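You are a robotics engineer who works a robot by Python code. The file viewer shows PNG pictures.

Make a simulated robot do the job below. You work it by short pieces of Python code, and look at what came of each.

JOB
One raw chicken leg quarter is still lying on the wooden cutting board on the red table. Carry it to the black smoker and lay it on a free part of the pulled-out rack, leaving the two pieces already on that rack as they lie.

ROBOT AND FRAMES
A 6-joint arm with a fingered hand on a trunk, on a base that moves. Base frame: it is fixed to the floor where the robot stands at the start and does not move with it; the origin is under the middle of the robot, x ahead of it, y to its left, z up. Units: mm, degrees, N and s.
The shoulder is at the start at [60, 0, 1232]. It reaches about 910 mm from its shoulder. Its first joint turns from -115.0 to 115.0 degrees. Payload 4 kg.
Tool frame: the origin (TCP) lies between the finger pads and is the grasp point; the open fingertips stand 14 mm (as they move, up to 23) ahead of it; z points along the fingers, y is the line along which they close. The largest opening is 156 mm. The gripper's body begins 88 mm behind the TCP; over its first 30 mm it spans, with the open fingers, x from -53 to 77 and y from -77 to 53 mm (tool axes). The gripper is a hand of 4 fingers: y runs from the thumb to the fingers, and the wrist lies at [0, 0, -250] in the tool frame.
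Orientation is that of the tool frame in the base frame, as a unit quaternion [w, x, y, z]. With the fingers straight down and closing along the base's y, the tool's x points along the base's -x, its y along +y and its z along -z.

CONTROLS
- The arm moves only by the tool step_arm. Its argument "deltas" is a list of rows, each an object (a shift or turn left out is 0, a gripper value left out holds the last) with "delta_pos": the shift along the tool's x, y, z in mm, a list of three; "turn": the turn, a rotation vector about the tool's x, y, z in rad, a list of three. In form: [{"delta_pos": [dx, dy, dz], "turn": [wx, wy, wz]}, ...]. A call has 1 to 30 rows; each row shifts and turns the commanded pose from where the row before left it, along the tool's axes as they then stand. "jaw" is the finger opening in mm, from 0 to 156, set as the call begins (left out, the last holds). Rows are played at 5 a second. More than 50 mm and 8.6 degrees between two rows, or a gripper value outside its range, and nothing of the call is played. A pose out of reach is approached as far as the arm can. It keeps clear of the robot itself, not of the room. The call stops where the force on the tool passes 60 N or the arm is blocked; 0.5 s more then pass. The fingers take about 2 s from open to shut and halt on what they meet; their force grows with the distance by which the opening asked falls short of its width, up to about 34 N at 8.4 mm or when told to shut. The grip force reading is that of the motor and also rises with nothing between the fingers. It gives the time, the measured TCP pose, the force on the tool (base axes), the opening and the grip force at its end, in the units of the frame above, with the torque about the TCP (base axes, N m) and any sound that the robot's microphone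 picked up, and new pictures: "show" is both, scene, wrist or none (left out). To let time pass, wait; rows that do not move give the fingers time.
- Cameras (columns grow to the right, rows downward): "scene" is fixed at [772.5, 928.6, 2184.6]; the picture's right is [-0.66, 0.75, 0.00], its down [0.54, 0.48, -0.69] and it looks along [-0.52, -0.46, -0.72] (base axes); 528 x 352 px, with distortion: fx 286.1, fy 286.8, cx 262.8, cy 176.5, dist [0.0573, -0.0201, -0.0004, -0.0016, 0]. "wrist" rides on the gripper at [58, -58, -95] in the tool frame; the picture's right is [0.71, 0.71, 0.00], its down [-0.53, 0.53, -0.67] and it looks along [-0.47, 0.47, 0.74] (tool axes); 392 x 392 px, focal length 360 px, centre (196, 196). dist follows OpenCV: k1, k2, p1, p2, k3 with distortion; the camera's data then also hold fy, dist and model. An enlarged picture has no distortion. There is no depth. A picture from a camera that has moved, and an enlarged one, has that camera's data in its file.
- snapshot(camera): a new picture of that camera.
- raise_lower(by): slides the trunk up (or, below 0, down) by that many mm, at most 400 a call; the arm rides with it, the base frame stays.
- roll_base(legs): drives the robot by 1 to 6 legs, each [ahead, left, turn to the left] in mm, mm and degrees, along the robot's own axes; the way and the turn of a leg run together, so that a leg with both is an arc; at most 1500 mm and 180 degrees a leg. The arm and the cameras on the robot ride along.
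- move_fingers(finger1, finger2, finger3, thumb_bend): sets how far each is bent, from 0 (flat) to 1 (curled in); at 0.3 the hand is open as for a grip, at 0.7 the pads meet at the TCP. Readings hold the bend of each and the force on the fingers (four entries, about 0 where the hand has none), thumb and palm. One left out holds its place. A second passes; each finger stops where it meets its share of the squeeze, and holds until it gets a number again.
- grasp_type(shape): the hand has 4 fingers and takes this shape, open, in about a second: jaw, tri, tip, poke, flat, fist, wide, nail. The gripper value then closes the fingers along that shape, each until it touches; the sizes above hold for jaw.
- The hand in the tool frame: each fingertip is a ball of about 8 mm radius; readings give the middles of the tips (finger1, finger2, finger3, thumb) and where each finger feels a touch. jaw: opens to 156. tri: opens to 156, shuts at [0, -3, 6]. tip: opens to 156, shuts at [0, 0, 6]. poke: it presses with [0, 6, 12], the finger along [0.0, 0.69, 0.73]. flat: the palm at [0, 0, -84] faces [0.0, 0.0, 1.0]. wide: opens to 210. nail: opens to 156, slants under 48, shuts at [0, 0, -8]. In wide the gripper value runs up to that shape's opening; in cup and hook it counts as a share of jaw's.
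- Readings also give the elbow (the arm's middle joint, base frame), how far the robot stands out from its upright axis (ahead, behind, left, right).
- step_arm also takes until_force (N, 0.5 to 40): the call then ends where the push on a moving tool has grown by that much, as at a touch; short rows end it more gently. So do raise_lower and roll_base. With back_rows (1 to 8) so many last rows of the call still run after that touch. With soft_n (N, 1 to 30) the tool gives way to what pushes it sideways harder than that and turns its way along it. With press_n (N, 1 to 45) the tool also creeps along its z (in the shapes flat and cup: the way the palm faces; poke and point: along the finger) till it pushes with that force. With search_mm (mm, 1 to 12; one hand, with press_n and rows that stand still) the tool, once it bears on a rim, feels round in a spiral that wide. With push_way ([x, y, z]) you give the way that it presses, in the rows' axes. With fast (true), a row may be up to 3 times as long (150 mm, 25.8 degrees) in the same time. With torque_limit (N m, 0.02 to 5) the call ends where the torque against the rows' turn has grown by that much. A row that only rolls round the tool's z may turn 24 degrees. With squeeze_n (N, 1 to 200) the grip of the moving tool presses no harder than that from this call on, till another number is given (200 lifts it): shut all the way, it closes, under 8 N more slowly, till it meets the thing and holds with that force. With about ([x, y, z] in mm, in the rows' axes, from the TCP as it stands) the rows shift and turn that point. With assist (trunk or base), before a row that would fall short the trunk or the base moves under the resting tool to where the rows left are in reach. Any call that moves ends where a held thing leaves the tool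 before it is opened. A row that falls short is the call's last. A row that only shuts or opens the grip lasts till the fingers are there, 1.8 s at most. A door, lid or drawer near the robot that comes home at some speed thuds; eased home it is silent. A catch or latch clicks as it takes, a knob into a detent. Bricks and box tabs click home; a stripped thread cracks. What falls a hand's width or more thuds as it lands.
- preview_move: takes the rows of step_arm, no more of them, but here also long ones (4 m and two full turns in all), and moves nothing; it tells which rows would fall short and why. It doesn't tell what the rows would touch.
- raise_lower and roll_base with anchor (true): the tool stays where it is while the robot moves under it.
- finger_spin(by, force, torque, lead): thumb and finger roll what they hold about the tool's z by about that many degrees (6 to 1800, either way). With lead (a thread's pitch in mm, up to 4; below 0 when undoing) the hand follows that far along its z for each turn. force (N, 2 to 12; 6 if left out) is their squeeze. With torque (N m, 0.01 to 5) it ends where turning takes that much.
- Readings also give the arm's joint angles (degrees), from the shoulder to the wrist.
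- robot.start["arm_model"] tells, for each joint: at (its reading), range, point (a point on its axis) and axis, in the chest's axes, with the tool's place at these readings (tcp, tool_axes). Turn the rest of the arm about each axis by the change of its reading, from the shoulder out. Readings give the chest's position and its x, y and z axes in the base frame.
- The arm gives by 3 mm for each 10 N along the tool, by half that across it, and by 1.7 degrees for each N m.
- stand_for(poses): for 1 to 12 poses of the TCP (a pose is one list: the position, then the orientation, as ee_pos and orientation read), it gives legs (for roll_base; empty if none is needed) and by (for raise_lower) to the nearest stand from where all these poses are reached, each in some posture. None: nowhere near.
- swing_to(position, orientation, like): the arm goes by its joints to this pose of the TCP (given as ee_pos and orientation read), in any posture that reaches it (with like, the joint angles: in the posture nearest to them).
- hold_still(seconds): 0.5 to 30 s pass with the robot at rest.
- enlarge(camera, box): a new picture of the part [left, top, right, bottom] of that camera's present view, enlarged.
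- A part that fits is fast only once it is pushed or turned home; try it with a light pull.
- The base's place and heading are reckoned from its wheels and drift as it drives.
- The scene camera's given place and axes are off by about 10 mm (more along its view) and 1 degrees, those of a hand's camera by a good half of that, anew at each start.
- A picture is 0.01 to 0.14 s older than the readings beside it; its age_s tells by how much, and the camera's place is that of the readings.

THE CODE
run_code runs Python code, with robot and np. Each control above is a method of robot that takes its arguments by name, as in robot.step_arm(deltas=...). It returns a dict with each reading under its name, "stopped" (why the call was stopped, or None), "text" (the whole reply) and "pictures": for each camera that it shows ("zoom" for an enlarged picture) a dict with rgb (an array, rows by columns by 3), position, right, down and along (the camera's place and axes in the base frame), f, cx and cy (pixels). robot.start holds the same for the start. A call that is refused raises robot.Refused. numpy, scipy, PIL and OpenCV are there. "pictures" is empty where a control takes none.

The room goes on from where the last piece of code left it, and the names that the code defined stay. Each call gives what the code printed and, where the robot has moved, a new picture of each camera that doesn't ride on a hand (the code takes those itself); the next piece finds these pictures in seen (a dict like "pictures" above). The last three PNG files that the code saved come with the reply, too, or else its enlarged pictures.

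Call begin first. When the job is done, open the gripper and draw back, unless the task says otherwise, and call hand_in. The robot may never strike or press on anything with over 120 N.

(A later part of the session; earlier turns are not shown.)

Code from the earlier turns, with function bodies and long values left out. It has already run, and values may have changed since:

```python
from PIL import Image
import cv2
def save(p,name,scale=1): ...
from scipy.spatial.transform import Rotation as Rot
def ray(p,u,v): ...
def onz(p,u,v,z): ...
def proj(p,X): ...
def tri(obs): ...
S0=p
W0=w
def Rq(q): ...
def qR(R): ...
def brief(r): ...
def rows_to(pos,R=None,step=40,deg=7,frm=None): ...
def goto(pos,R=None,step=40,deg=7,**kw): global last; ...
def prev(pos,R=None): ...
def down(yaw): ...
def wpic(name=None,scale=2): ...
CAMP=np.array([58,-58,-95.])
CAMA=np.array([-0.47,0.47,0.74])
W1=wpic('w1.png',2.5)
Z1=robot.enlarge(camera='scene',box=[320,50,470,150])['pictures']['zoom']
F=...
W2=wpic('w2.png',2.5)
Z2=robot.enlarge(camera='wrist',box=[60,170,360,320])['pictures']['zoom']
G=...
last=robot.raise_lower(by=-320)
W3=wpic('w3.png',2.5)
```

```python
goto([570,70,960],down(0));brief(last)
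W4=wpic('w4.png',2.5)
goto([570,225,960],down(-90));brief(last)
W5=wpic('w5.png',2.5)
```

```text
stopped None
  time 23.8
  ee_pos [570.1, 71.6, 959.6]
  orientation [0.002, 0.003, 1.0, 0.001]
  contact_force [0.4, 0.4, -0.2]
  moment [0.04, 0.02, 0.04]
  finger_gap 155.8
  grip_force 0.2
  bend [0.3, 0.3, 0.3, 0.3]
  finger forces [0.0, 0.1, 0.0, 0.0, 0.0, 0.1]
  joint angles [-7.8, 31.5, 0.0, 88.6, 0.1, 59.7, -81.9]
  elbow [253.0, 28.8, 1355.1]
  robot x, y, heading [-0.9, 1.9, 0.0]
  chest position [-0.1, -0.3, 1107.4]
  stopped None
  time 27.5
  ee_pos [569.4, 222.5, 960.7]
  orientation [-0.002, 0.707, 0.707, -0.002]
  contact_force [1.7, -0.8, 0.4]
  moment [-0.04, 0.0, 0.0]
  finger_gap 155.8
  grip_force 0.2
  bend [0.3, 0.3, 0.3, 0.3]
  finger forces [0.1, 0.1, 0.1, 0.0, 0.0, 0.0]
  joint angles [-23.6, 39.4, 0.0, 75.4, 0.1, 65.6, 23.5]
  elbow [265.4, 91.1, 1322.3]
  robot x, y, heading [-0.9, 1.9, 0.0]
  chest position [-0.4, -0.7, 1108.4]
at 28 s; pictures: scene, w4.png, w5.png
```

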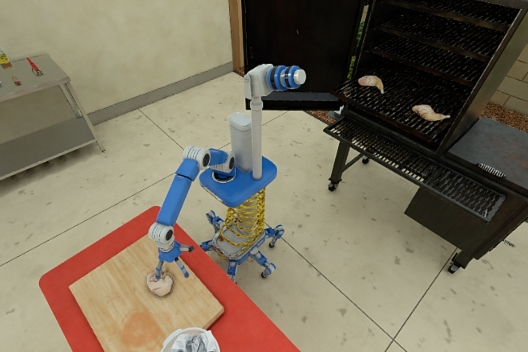

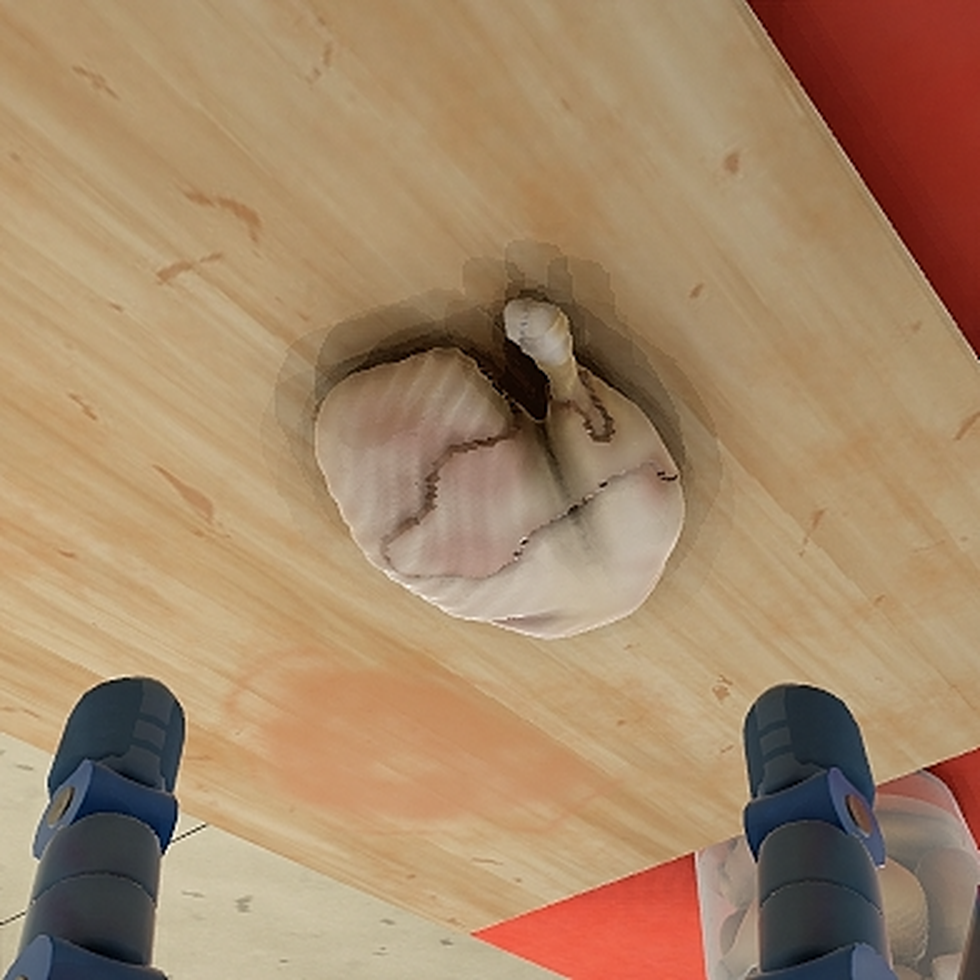

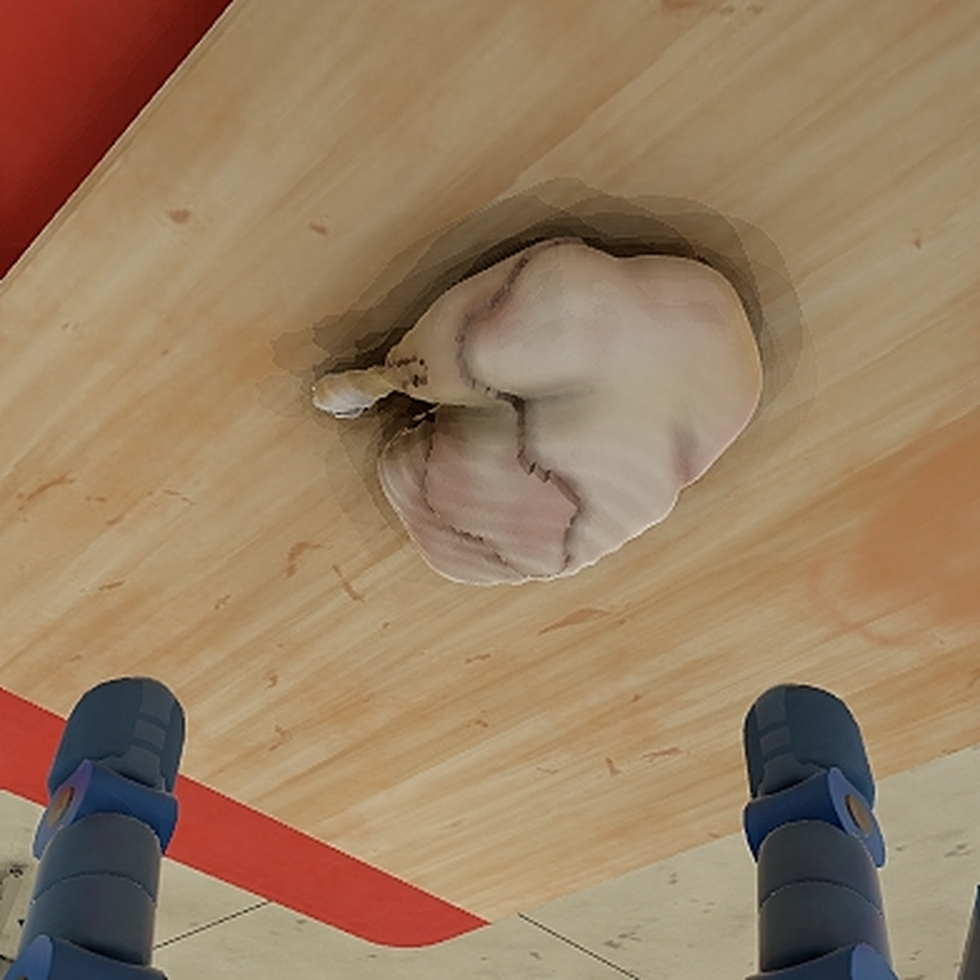

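```python
def T(*obs): return tri([(p,u/2.5,v/2.5) for p,u,v in obs])
print('mark1',T((W3,642,289),(W4,732,162),(W5,179,215)))
print('mark2',T((W3,625,362),(W4,696,291),(W5,318,229)))
print('mark3',T((W3,288,490),(W4,190,494),(W5,578,617)))
print('bone',T((W3,522,385),(W4,535,325),(W5,340,394)))
print('skin notch',T((W3,547,501),(W4,574,509),(W5,515,400)))
print('skin corner',T((W3,425,530),(W4,386,552),(W5,560,576)))
print('skin2',T((W3,517,522),(W4,521,545),(W5,530,466)))
def ortho(p,z,x0,x1,y0,y1,s=3):
    xs=np.arange(x1,x0,-1/s);ys=np.arange(y1,y0,-1/s)
    XX,YY=np.meshgrid(xs,ys,indexing='ij')
    P=np.stack([XX,YY,np.full_like(XX,z)],-1)-p['position']
    c=np.stack([P@p['right'],P@p['down'],P@p['along']],-1)
    u=p['cx']+p['f']*c[...,0]/c[...,2];v=p['cy']+p['f']*c[...,1]/c[...,2]
    im=cv2.remap(p['rgb'],u.astype(np.float32),v.astype(np.float32),cv2.INTER_CUBIC).copy()
    g=20 if s>=2 else 50
    for x in range(int(np.ceil(x0/g)*g),int(x1),g):
        r=int((x1-x)*s);cv2.line(im,(0,r),(im.shape[1],r),(0,160,255),1);cv2.putText(im,str(x),(0,r),0,0.4,(0,255,0),1)
    for y in range(int(np.ceil(y0/g)*g),int(y1),g):
        c_=int((y1-y)*s);cv2.line(im,(c_,0),(c_,im.shape[0]),(0,160,255),1);cv2.putText(im,str(y),(c_,12),0,0.4,(0,255,0),1)
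    return im
ims=[ortho(p,795,540,760,40,260,2.5) for p in (W4,W5)]
Image.fromarray(np.hstack(ims)).save('o.png')
```

```text
mark1 (array([532.7, 132.5, 803.9]), [2.0, 1.5, 3.3])
mark2 (array([564.3, 158.4, 804.2]), [1.5, 1.7, 3.1])
mark3 (array([755.1,  93.7, 801. ]), [1.1, 0.9, 1.9])
bone (array([602.5, 124.6, 818.6]), [2.0, 1.7, 3.7])
skin notch (array([632.7, 174. , 840.4]), [2.0, 1.7, 3.6])
skin corner (array([687.5, 139.2, 848.8]), [0.5, 0.6, 0.1])
skin2 (array([647.6, 165.6, 851.5]), [1.0, 2.8, 3.7])
at 28 s; pictures: o.png
```

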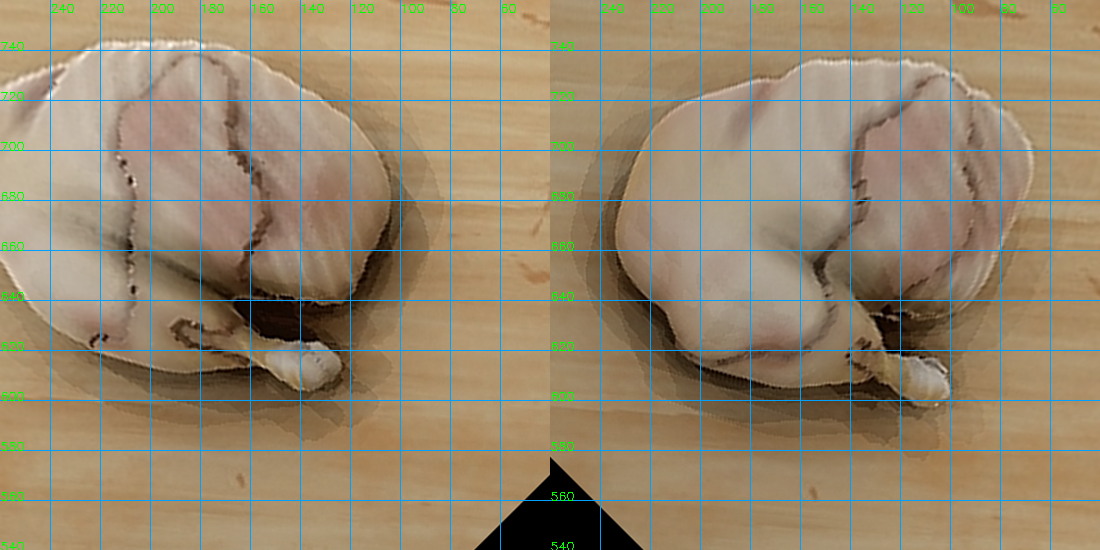

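```python
R0=down(-45)
a=R0.apply(CAMA/np.linalg.norm(CAMA));print(a)
ax=np.cross(a,[0,0,-1]);ang=np.arcsin(np.linalg.norm(ax))
Rt=Rot.from_rotvec(ax/np.linalg.norm(ax)*ang)*R0
tp=np.array([655,165,1130])-Rt.apply(CAMP);print(tp,Rt.apply([0,0,1]))
r=prev(tp,Rt)
```

```text
[ 0.7 -0.  -0.7]
[ 652.5  165.  1004.5] [-0.7  0.  -0.7]
would fall short: row 2, 3, 4 (row 2: the arm is stretched; short by 5.0 mm and 2.0 degrees; no clear posture reaches the last pose from here; it does with the base 200.0 mm ahead and 0.0 to the left; with assist the robot looks for a place from which the rows are in reach)
fingertips at the last pose, as now bent (base frame): [[603.0, 227.0, 1040.0], [694.0, 227.0, 959.0], [694.0, 106.0, 959.0], [604.0, 105.0, 1040.0]]
at 28 s; pictures: scene
```

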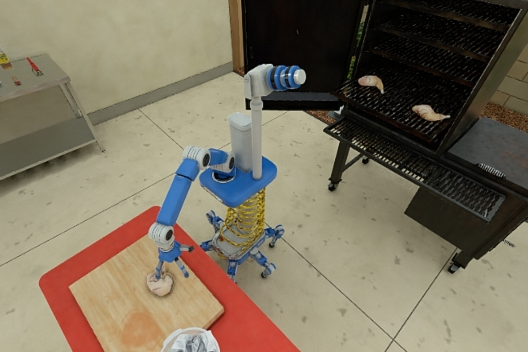

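```python
def topR(yaw):
    R0=down(yaw);a=R0.apply(CAMA/np.linalg.norm(CAMA))
    ax=np.cross(a,[0,0,-1]);ang=np.arcsin(np.linalg.norm(ax))
    return Rot.from_rotvec(ax/np.linalg.norm(ax)*ang)*R0
Rt=topR(-195);tp=np.array([655,165,1130])-Rt.apply(CAMP);print(tp,Rt.apply([0,0,1]))
r=prev(tp,Rt)
if 'every row' in r['text']:
    goto([590,200,1010]);goto(tp,Rt);brief(last)
    W6=wpic('w6.png',2.5)
    Image.fromarray(ortho(W6,822,540,770,50,280,4)).save('o.png')
```

```text
[ 657.1  166.2 1004.5] [ 0.6  0.3 -0.7]
every row is in reach
fingertips at the last pose, as now bent (base frame): [[730.0, 139.0, 1040.0], [652.0, 94.0, 958.0], [591.0, 199.0, 958.0], [669.0, 245.0, 1040.0]]
  stopped None
  time 32.0
  ee_pos [655.6, 165.2, 1003.3]
  orientation [-0.219, 0.926, -0.121, 0.284]
  contact_force [0.6, -0.6, -0.6]
  moment [0.03, -0.03, 0.0]
  finger_gap 155.8
  grip_force 0.0
  bend [0.3, 0.3, 0.3, 0.3]
  finger forces [0.0, 0.0, 0.0, 0.0, 0.0, 0.1]
  joint angles [-10.1, 24.1, 0.0, 103.9, 49.5, 17.7, 71.8]
  elbow [214.0, 27.6, 1378.0]
  robot x, y, heading [-0.9, 1.9, 0.0]
  chest position [-0.2, -0.9, 1108.4]
at 32 s; pictures: scene, w6.png, o.png
```

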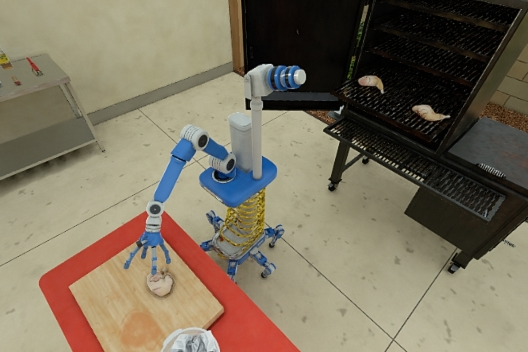

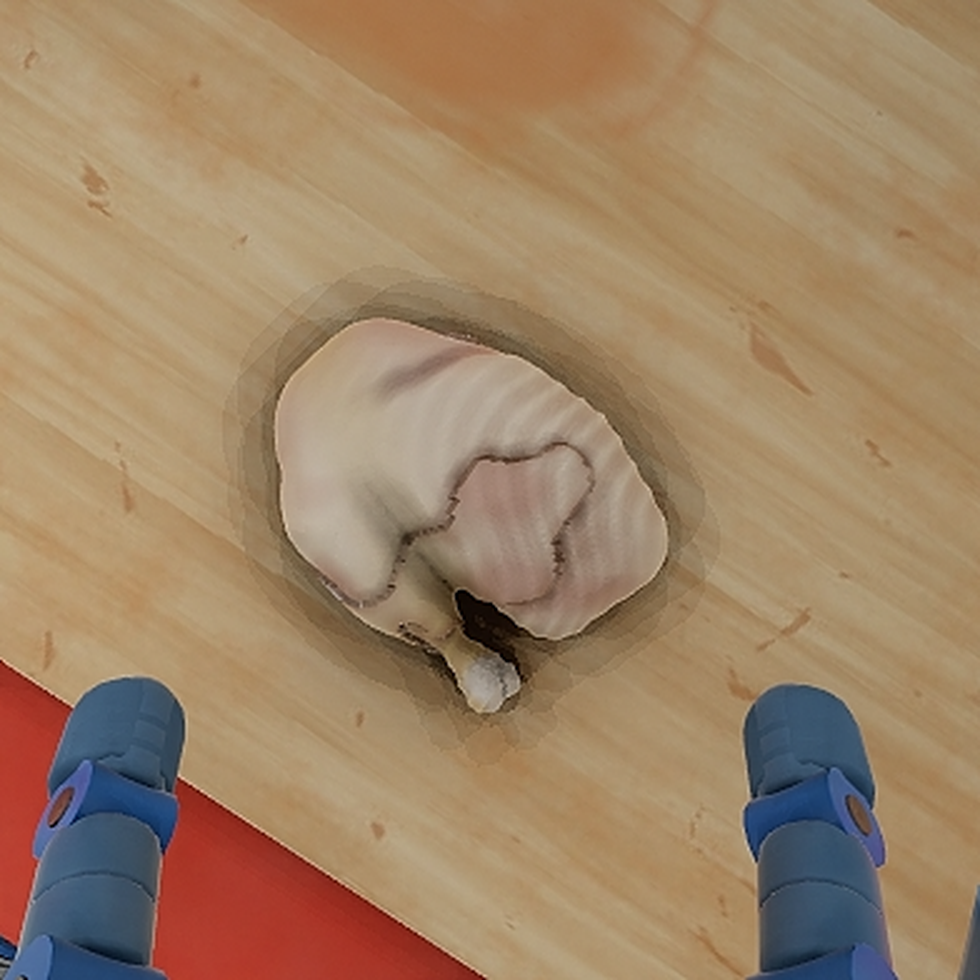

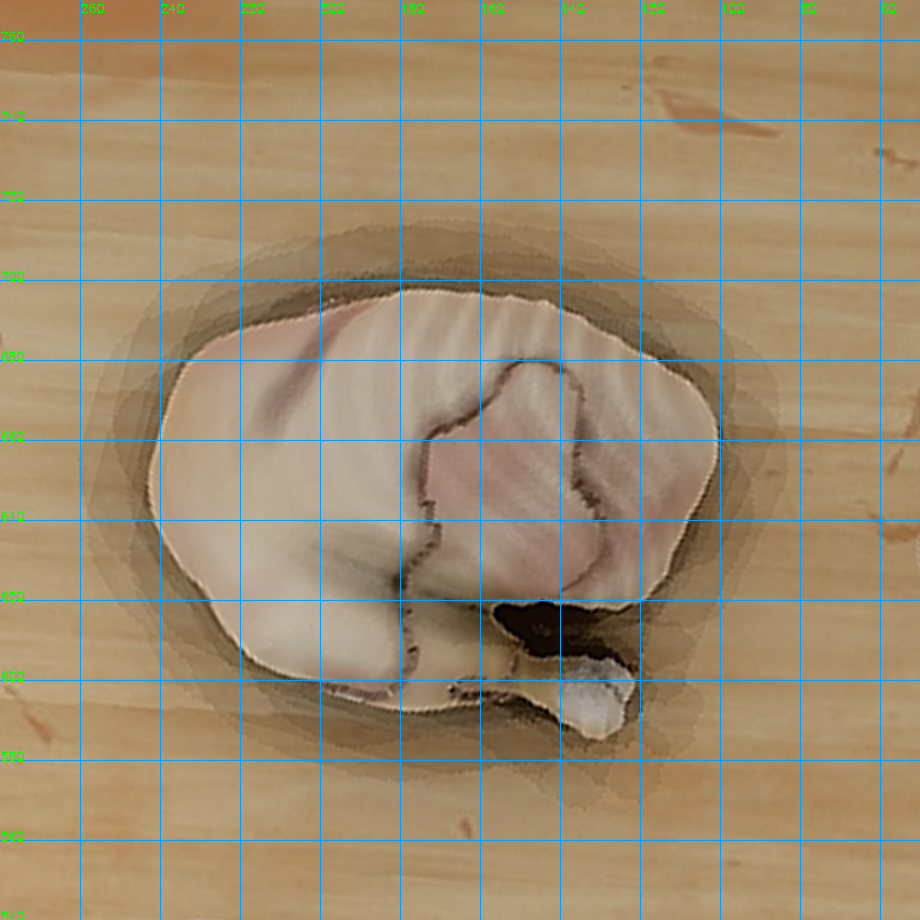

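```python
from scipy.optimize import least_squares
def w_(p,u,v): return (p,u/2.5,v/2.5,'w')
def s_(p,u,v,sc): return (p,u/sc,v/sc,'s')
ZC=None
# scene zoom of the board taken at start had box [120,255,204,311]; retake its camera data
ZC=robot.enlarge(camera='scene',box=[120,255,204,311])['pictures']['zoom']
obs={
'mark1':[w_(W3,642,289),w_(W4,732,162),w_(W5,179,215),w_(W6,378,830),s_(ZC,711,95,2)],
'mark2':[w_(W3,625,362),w_(W4,696,291),w_(W5,318,229),w_(W6,359,719),s_(ZC,686,189,2)],
'mark3':[w_(W3,288,490),w_(W4,190,494),w_(W5,578,617),w_(W6,770,357),s_(ZC,183,428,2)],
'mark4':[w_(W3,657,635),w_(W4,722,686),w_(W6,93,180)],
'mark5':[w_(W3,713,511),w_(W4,817,518),w_(W6,127,495),s_(ZC,806,425,2)],
'notch':[w_(W3,547,501),w_(W4,574,509),w_(W5,515,400),w_(W6,408,539),s_(ZC,548,294,2)],
'corner':[w_(W3,425,530),w_(W4,386,552),w_(W5,565,570),w_(W6,582,452),s_(ZC,373,318,2)],
'bone':[w_(W3,522,385),w_(W4,535,325),w_(W5,340,394),w_(W6,492,682),s_(ZC,550,190,2)],
'boardcorner':[(W0,119,76.5,'w'),s_(S0,560,769,2.5),w_(W3,976,622)],
'wheel1':[s_(S0,830,468,2.5),w_(W1,678,100),w_(W2,671,33)],
}
for k in ('rackTopDoorSide','rackBotDoor','rackTopOther','rackBotOther','tipA','tipB','shelfCorner','B_end'):
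    obs[k]=[s_(Z1,*F[k][0],2),w_(W1,*F[k][1]),w_(W2,*G[k])]
def corr(p,c):
    M=np.array([p['right'],p['down'],p['along']]).T
    q=dict(p);M2=M@Rot.from_rotvec(np.radians(c[:3])).as_matrix()
    q['position']=p['position']+M@c[3:6];q['right'],q['down'],q['along']=M2.T
    return q
keys=list(obs)
x0=np.concatenate([np.zeros(12)]+[tri([o[:3] for o in obs[k]])[0] for k in keys])
def res(x):
    r=[x[:3]/0.6,x[3:6]/5,x[6:9]/1,x[9:12]/np.array([10,10,20])]
    for i,k in enumerate(keys):
        X=x[12+3*i:15+3*i]
        for p,u,v,t in obs[k]:
            q=corr(p,x[:6] if t=='w' else x[6:12])
            r.append((proj(q,X)-[u-0.3,v-0.3])/(1.0 if p['f']<500 else 2.0))
    return np.concatenate(r)
sol=least_squares(res,x0,loss='soft_l1')
CW,CS=sol.x[:6],sol.x[6:12]
np.set_printoptions(precision=2)
print(CW,CS,np.sqrt(np.mean(sol.fun**2)))
j=12
for i,k in enumerate(keys):
    n=len(obs[k]);print(k,sol.x[12+3*i:15+3*i].round(1),sol.fun[j:j+2*n].round(1));j+=2*n
cw=lambda p:corr(p,CW);cs=lambda p:corr(p,CS)
Image.fromarray(ortho(cw(W6),822,540,770,50,280,4)).save('o.png')
```

```text
[-0.21  0.39 -1.25  2.27 -5.41  5.62] [ -0.3   -0.22  -1.02   8.37  -5.58 -13.03] 1.0424456856212432
mark1 [532.3 132.9 796.9] [-0.2  0.1 -0.1  0.1 -0.2 -0.4 -0.  -0.2 -0.2 -0.6]
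mark2 [563.4 159.6 797.1] [-0.5  0.4  0.   0.1 -0.1 -0.5  0.3 -0.2  0.  -0.7]
mark3 [754.2  99.7 795.7] [ 0.4  0.   0.6  0.2 -0.6  0.1  0.8  0.1 -0.1  1.1]
mark4 [680.3 346.7 792.4] [ 0.3 -1.  -0.2  0.6  0.  -0. ]
mark5 [588.6 274.5 795.9] [ 0.1 -0.6 -0.7  0.6 -0.  -0.1  1.2 -0.5]
notch [631.2 177.2 833.2] [-0.2 -0.3 -0.  -0.2  0.3  0.4 -0.6  0.3 -0.1  0.2]
corner [684.5 143.8 842.8] [ 0.2 -0.   0.4  1.3 -5.7 -0.7  0.7 -0.1 -0.3  1.9]
bone [602.3 127.2 811.3] [-0.1 -0.1  0.1 -0.1  0.6 -0.  -0.1  0.  -0.2 -1.1]
boardcorner [521.4 481.1 787.9] [-2.8  8.8  0.1  0.6  1.  -1.6]
wheel1 [-1081.3   185.6    79.6] [-0.7  0.7  0.3  0.5 -0.5 -0.1]
rackTopDoorSide [-808.9  110.3 1214.2] [ 0.4  0.1 -0.2  0.   0.4 -0.1]
rackBotDoor [-800.4  112.2 1194.7] [-0.2  0.6 -0.3 -0.   0.4  0.5]
rackTopOther [-745.6  786.  1222.9] [ 0.1  0.6 -0.3  0.2  0.7  0.1]
rackBotOther [-751.2  788.6 1198.3] [-0.1 -0.3 -0.4 -0.3  0.2  0.1]
tipA [-1002.9   379.7  1225.2] [0.1 0.4 0.1 0.  0.1 0.2]
tipB [-999.4  784.1 1231.9] [-0.2 -0.5 -0.5 -0.5  0.2  0.2]
shelfCorner [-802.3  124.9  914. ] [ 0.7 -0.1  1.1 -0.2 -0.5 -0.1]
B_end [-936.3  599.6 1234.2] [-0.2 -0.6 -0.1 -0.3 -0.2 -0.1]
at 32 s; pictures: o.png
```

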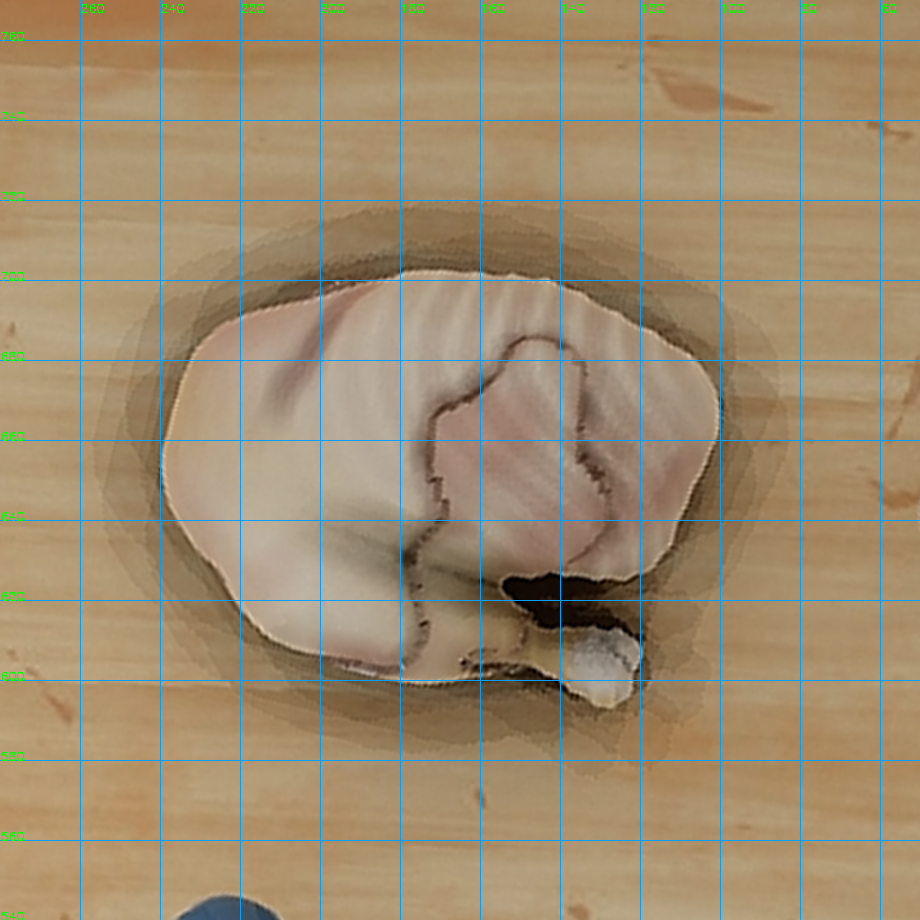

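```python
Rg=down(-90)
prev([652,170,930],Rg)
goto([640,170,1000],Rg);goto([652,170,900],Rg,step=25);goto([652,170,900],Rg);brief(last);print(last['fingertips'])
W7=wpic('w7.png',2)
e=robot.enlarge(camera='scene',box=[105,220,225,300]);save(e['pictures']['zoom'],'z.png',2)
```

```text
every row is in reach
fingertips at the last pose, as now bent (base frame): [[652.0, 256.0, 924.0], [738.0, 170.0, 924.0], [652.0, 84.0, 924.0], [566.0, 170.0, 923.0]]
  stopped None
  time 37.2
  ee_pos [653.3, 170.8, 899.7]
  orientation [0.002, 0.707, 0.707, 0.001]
  contact_force [-0.3, -0.2, -0.8]
  moment [0.0, 0.04, -0.02]
  finger_gap 155.8
  grip_force 0.0
  bend [0.3, 0.3, 0.3, 0.3]
  finger forces [0.1, 0.1, 0.0, 0.0, 0.0, 0.1]
  joint angles [-16.1, 56.4, 0.0, 55.9, -0.2, 67.6, 16.2]
  elbow [328.9, 78.6, 1246.7]
  robot x, y, heading [-0.9, 1.9, 0.0]
  chest position [-0.1, -0.6, 1107.9]
[[85.9, 0.2, 6.0], [0.2, 87.2, 5.8], [-86.1, 0.7, 6.4], [0.0, -86.5, 5.7]]
at 37 s; pictures: scene, w7.png, z.png
```

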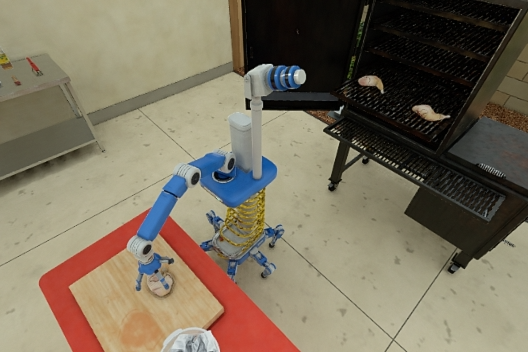

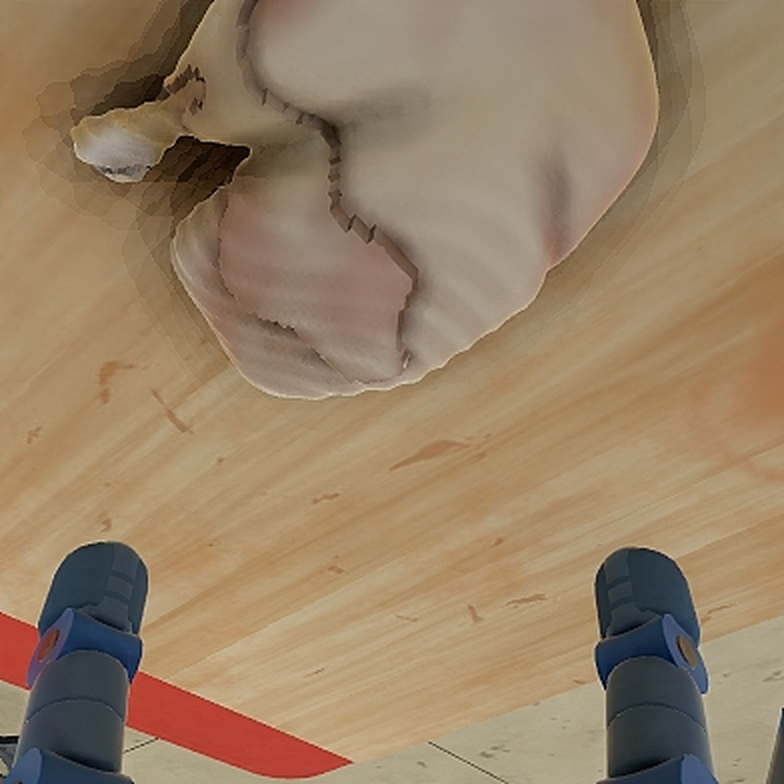

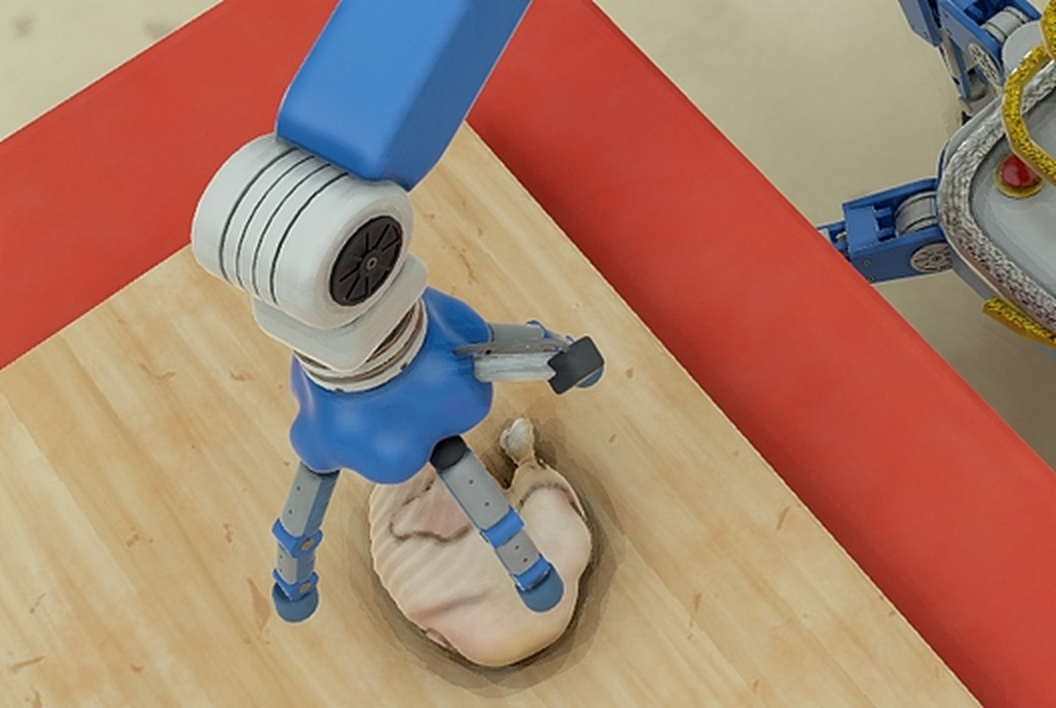

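```python
Z0=[{'delta_pos':[0,0,0]}]
for j in (140,120,100,80,156):
    last=robot.step_arm(deltas=Z0*2,jaw=j);print(j,last['finger_gap'],last['bend'],last['fingertips'])
    if j==100: wpic('w8.png',2)
last=robot.move_fingers(finger1=0.26,finger3=0.26);print(last['fingertips'])
```

```text
140 133.3 [0.36, 0.36, 0.36, 0.36] [[73.4, -0.2, 8.4], [-0.3, 73.1, 8.2], [-72.9, 0.0, 8.3], [-0.8, -76.5, 6.2]]
120 116.3 [0.4, 0.4, 0.4, 0.4] [[66.8, -0.6, 6.2], [-0.7, 67.1, 6.8], [-66.7, 0.3, 6.5], [0.0, -67.9, 5.5]]
100 99.6 [0.45, 0.45, 0.45, 0.45] [[57.4, -0.6, 6.3], [-0.3, 57.1, 6.3], [-56.9, 0.4, 6.0], [0.5, -57.3, 6.2]]
80 78.7 [0.5, 0.5, 0.5, 0.5] [[47.3, -0.3, 7.0], [0.0, 47.0, 7.1], [-47.3, 0.6, 6.7], [-0.7, -48.3, 5.5]]
156 155.6 [0.3, 0.3, 0.3, 0.3] [[85.4, -1.0, 5.5], [0.1, 85.5, 5.3], [-85.1, 0.6, 5.5], [0.3, -85.6, 6.4]]
[[90.8, 0.2, 5.2], [0.1, 85.5, 5.3], [-90.8, -0.5, 4.6], [0.3, -85.6, 6.4]]
at 45 s; pictures: scene, w8.png
```

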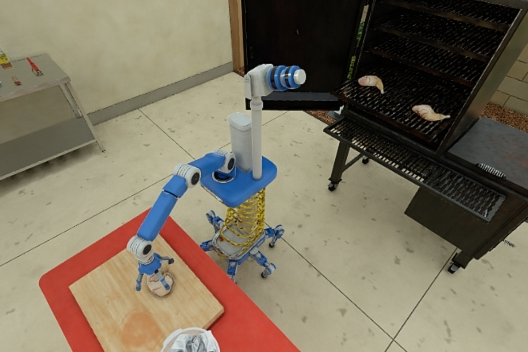

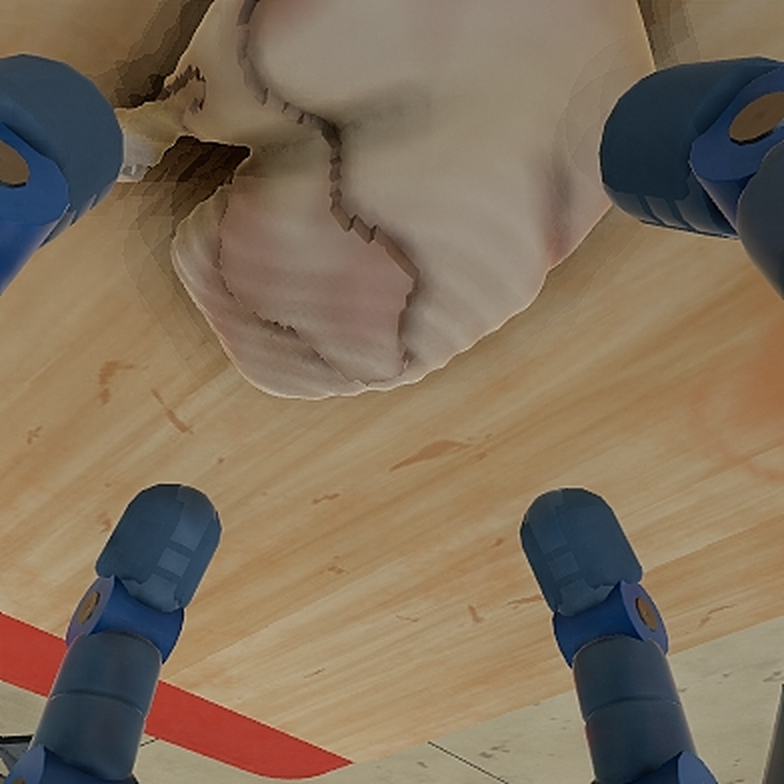

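```python
goto([652,170,835],Rg,step=10,until_force=3);brief(last)
wpic('w8.png',2)
e=robot.enlarge(camera='scene',box=[120,245,204,305]);save(e['pictures']['zoom'],'z.png',2)
if not last['stopped']:
    goto([652,170,802],Rg,step=2,until_force=3);brief(last);print(last['fingertips'])
    wpic('w9.png',2)
```

```text
stopped None
  time 48.1
  ee_pos [652.1, 170.3, 834.9]
  orientation [-0.003, 0.707, 0.707, -0.004]
  contact_force [-0.1, -0.8, -0.1]
  moment [0.02, 0.02, -0.01]
  finger_gap 110.6
  grip_force 0.2
  bend [0.26, 0.3, 0.26, 0.3]
  finger forces [0.1, 0.0, 0.0, 0.0, 0.1, 0.1]
  joint angles [-16.1, 62.7, 0.0, 55.3, 0.1, 62.5, 16.0]
  elbow [337.7, 79.9, 1216.2]
  robot x, y, heading [-0.9, 1.9, 0.0]
  chest position [0.1, 0.6, 1107.1]
STOP stopped in row 16: the force on the tool changed by as much as was asked; the commanded pose now lies on the row's line, as far along as the tool got
  stopped stopped in row 16: the force on the tool changed by as much as was asked; the commanded pose now lies on the row's line, as far along as the tool got
  time 51.9
  ee_pos [653.0, 172.1, 809.9]
  orientation [-0.002, 0.707, 0.707, 0.002]
  contact_force [-0.2, 0.2, 0.4]
  moment [0.01, -0.06, 0.02]
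  finger_gap 110.8
  grip_force 1.0
  bend [0.26, 0.29, 0.26, 0.28]
  finger forces [0.0, 0.8, 0.1, 0.0, 0.4, 0.0]
  joint angles [-16.1, 64.8, 0.0, 55.7, 0.3, 59.4, 15.9]
  elbow [340.6, 79.0, 1208.6]
  robot x, y, heading [-0.9, 1.9, 0.0]
  chest position [-1.1, -0.8, 1107.4]
[[90.8, 0.2, 5.2], [-0.3, 87.2, 5.7], [-91.2, 0.4, 4.4], [0.5, -87.3, 6.3]]
at 52 s; pictures: scene, w8.png, z.png, w9.png
```

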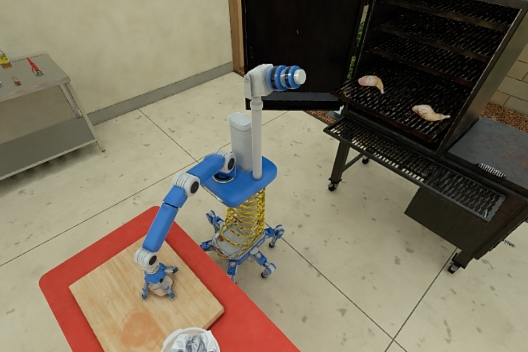

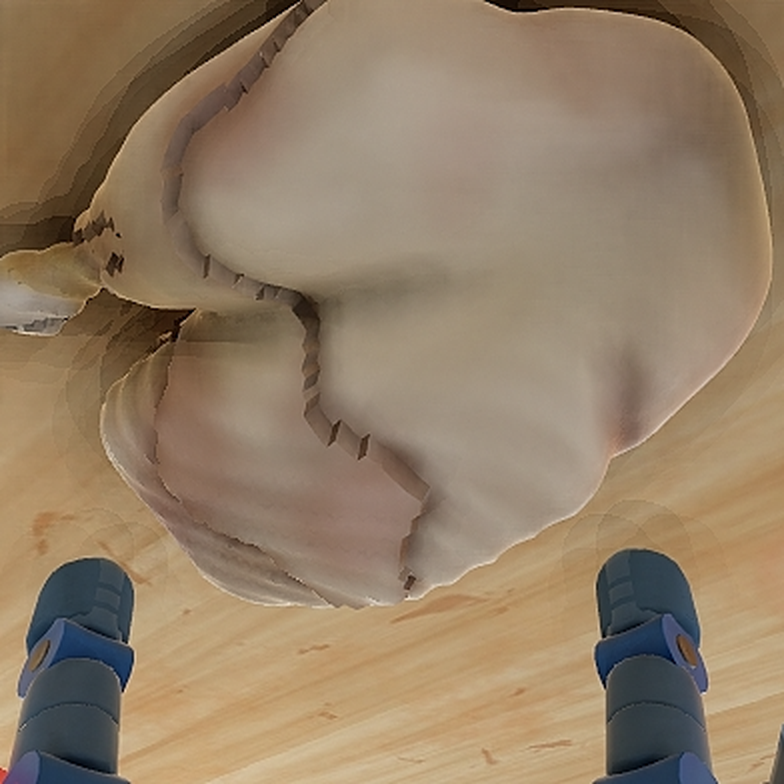

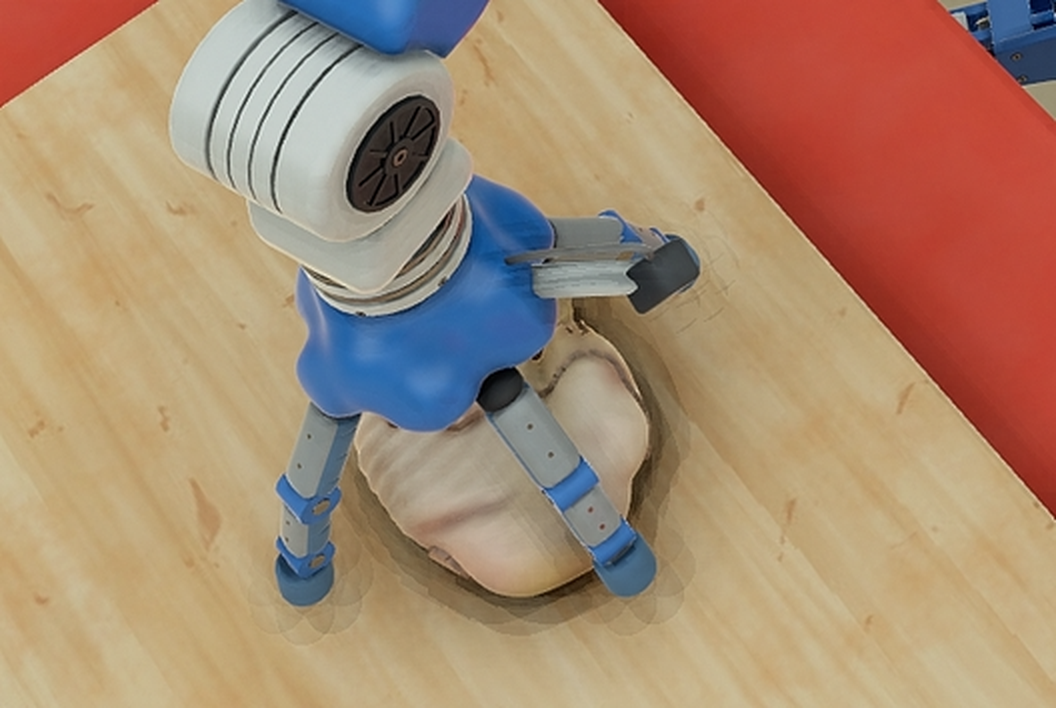

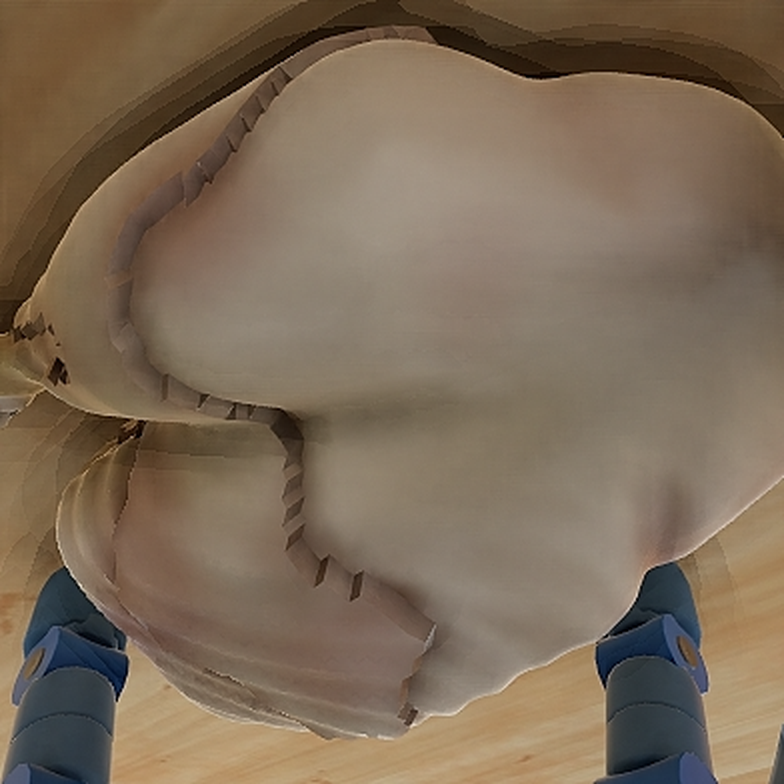

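```python
goto([652,171,812],Rg,step=2)
last=robot.step_arm(deltas=Z0*12,jaw=0,squeeze_n=16);print(last['text'])
wpic('w9.png',2)
e=robot.enlarge(camera='scene',box=[120,245,204,305]);save(e['pictures']['zoom'],'z.png',2)
```

```text
STOP stopped in row 2: the held thing left the tool; the commanded pose is now the measured one
time: 55.9
ee_pos: [650.8, 170.6, 812.0]
orientation: [0.003, 0.707, 0.707, 0.002]
contact_force: [0.9, 0.5, 0.8]
mean force: [0.03, 0.14, 0.78]
moment: [0.02, -0.02, -0.01]
finger_gap: 110.8
grip_force: 0.0
shape: jaw
bend: [0.39, 0.46, 0.39, 0.42]
finger forces: [0.1, 1.6, 0.0, 0.1, 0.8, 0.0]
fingertips: [[69.8, -0.4, 5.5], [-0.4, 55.6, 6.2], [-69.6, 0.2, 5.9], [-0.1, -60.7, 6.6]]
touch: [-, [0.3, 56.2, 15.6], -, [1.4, -65.1, 13.7]]
joint angles: [-16.2, 64.0, 0.0, 56.9, -0.2, 58.7, 16.3]
elbow: [343.1, 80.9, 1208.3]
joints allow a turn about the tool's z of: [150.0, -180.0]
trunk travel left (down, up): [-662.0, 328.0]
robot x, y, heading: [-0.9, 1.9, 0.0]
stands out: [734.0, 328.0, 396.0, 373.0]
chest position: [-0.8, -0.7, 1107.4]
chest axes: [[1.0, 0.0, 0.0001], [0.0, 1.0, 0.0], [-0.0001, 0.0, 1.0]]
at 56 s; pictures: scene, w9.png, z.png
```

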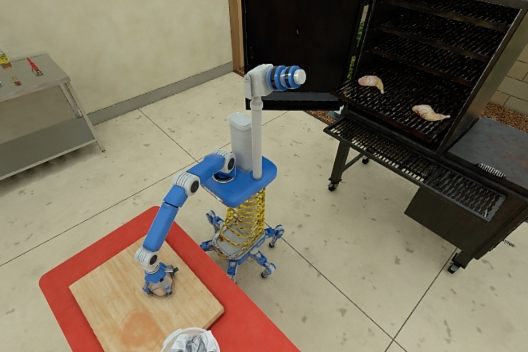

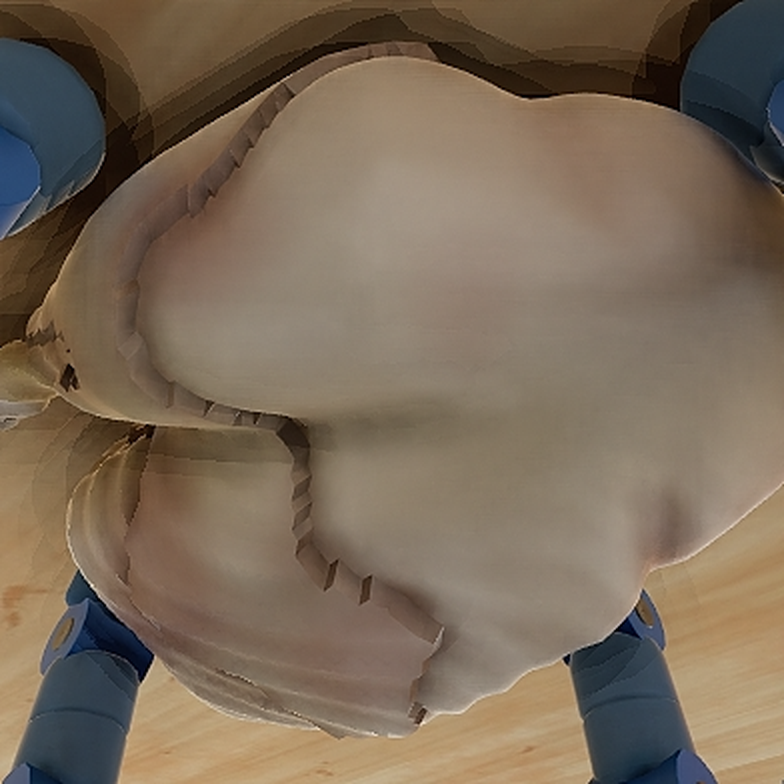

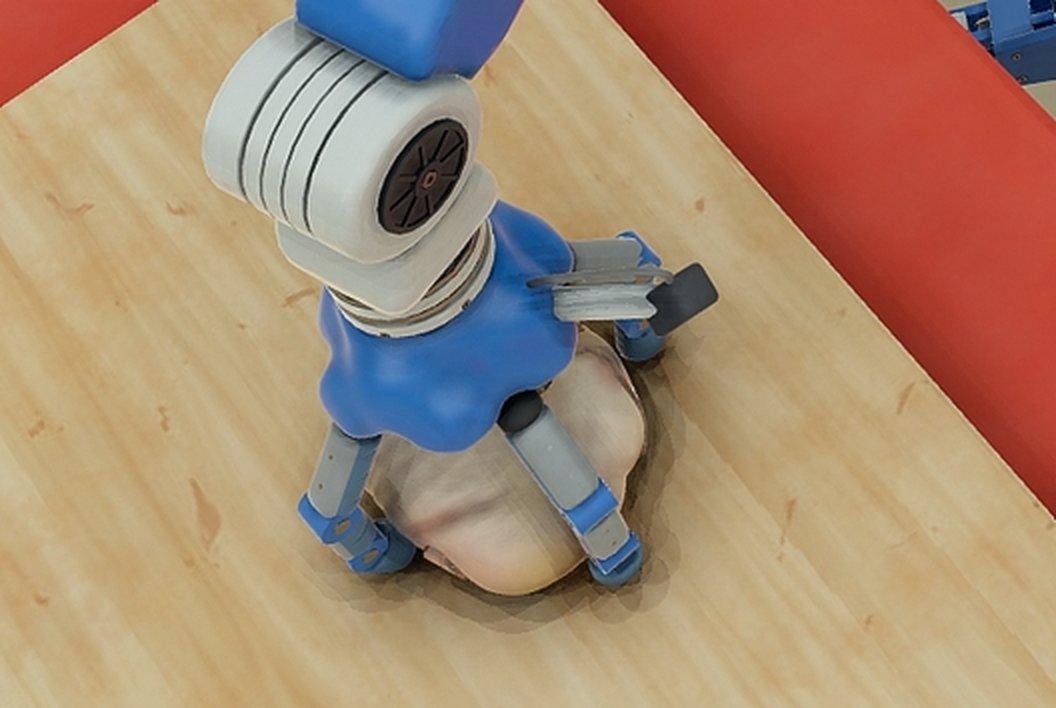

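```python
goto([651,171,814],Rg,step=2)
print(last['bend'],last['finger forces'],last['fingertips'])
last=robot.step_arm(deltas=Z0*12,jaw=0,squeeze_n=16);print(last['text'])
wpic('w9.png',2)
e=robot.enlarge(camera='scene',box=[120,245,204,305]);save(e['pictures']['zoom'],'z.png',2)
```

```text
[0.38, 0.49, 0.39, 0.42] [0.1, 0.3, 0.1, 0.1, 0.1, 0.1] [[70.3, -0.8, 6.0], [-0.6, 49.0, 6.4], [-70.6, -0.9, 6.4], [0.1, -63.0, 6.3]]
time: 60.6
ee_pos: [651.3, 170.8, 813.6]
orientation: [-0.001, 0.707, 0.707, -0.003]
contact_force: [-0.1, 0.6, -0.4]
mean force: [0.31, 0.06, -0.29]
moment: [0.04, 0.02, 0.01]
finger_gap: 52.3
grip_force: 16.5
shape: jaw
bend: [0.54, 0.67, 0.55, 0.58]
finger forces: [0.0, 0.0, 0.0, 0.1, 0.1, 0.0]
fingertips: [[39.2, -1.0, 5.1], [1.2, 16.9, 3.1], [-37.5, -5.5, 5.4], [0.0, -26.7, 3.4]]
joint angles: [-16.2, 64.5, 0.0, 55.6, 0.0, 60.2, 16.2]
elbow: [344.3, 82.5, 1210.4]
joints allow a turn about the tool's z of: [150.0, -180.0]
trunk travel left (down, up): [-662.0, 328.0]
robot x, y, heading: [-0.9, 1.9, 0.0]
stands out: [714.0, 328.0, 397.0, 373.0]
chest position: [-1.4, 1.1, 1107.2]
chest axes: [[1.0, 0.0, -0.0003], [0.0, 1.0, -0.0001], [0.0003, 0.0001, 1.0]]
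at 61 s; pictures: scene, w9.png, z.png
```

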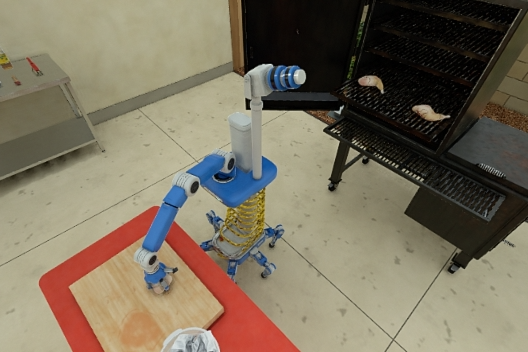

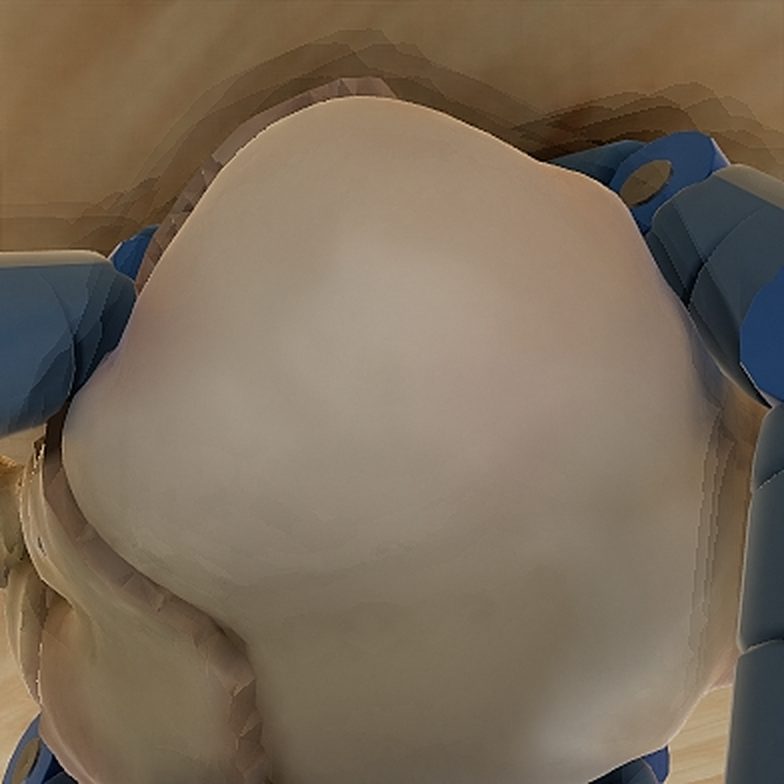

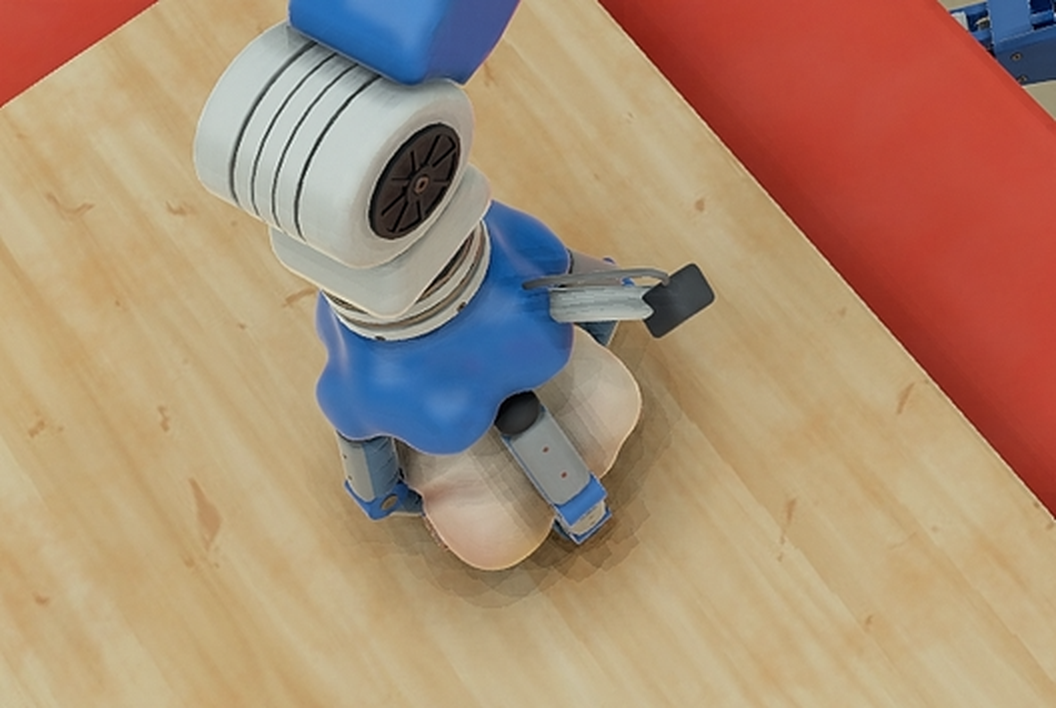

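```python
goto([651,171,860],Rg,step=5);brief(last)
last=robot.hold_still(seconds=1.5);print(last['text'])
wpic('w9.png',2)
e=robot.enlarge(camera='scene',box=[115,235,205,300]);save(e['pictures']['zoom'],'z.png',2)
```

```text
stopped None
  time 63.8
  ee_pos [650.6, 172.1, 859.2]
  orientation [-0.002, 0.707, 0.707, 0.001]
  contact_force [0.7, -0.1, -3.5]
  moment [-0.05, -0.01, 0.03]
  finger_gap 44.7
  grip_force 15.8
  bend [0.58, 0.7, 0.57, 0.6]
  finger forces [0.1, 0.0, 0.1, 0.0, 0.0, 0.0]
  joint angles [-16.1, 59.4, 0.0, 57.4, 0.2, 63.1, 16.0]
  elbow [334.7, 78.2, 1234.3]
  robot x, y, heading [-0.9, 1.9, 0.0]
  chest position [-1.2, 1.1, 1107.2]
time: 65.3
ee_pos: [650.5, 172.1, 859.4]
orientation: [-0.002, 0.707, 0.707, 0.001]
contact_force: [0.3, -0.2, -4.7]
mean force: [0.02, -0.14, -3.99]
moment: [-0.03, -0.01, 0.01]
finger_gap: 43.4
grip_force: 15.8
shape: jaw
bend: [0.58, 0.71, 0.58, 0.6]
finger forces: [0.0, 0.0, 0.1, 0.1, 0.0, 0.0]
fingertips: [[32.0, -1.4, 4.3], [1.0, 9.5, 2.3], [-32.1, -5.1, 3.5], [-0.2, -20.8, 1.5]]
joint angles: [-16.1, 59.4, 0.0, 57.4, 0.2, 63.1, 16.0]
elbow: [334.7, 78.2, 1234.3]
trunk travel left (down, up): [-662.0, 328.0]
robot x, y, heading: [-0.9, 1.9, 0.0]
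stands out: [709.0, 328.0, 397.0, 373.0]
chest position: [-1.4, 1.1, 1107.2]
chest axes: [[1.0, 0.0, -0.0003], [0.0, 1.0, -0.0001], [0.0003, 0.0001, 1.0]]
at 65 s; pictures: scene, w9.png, z.png
```

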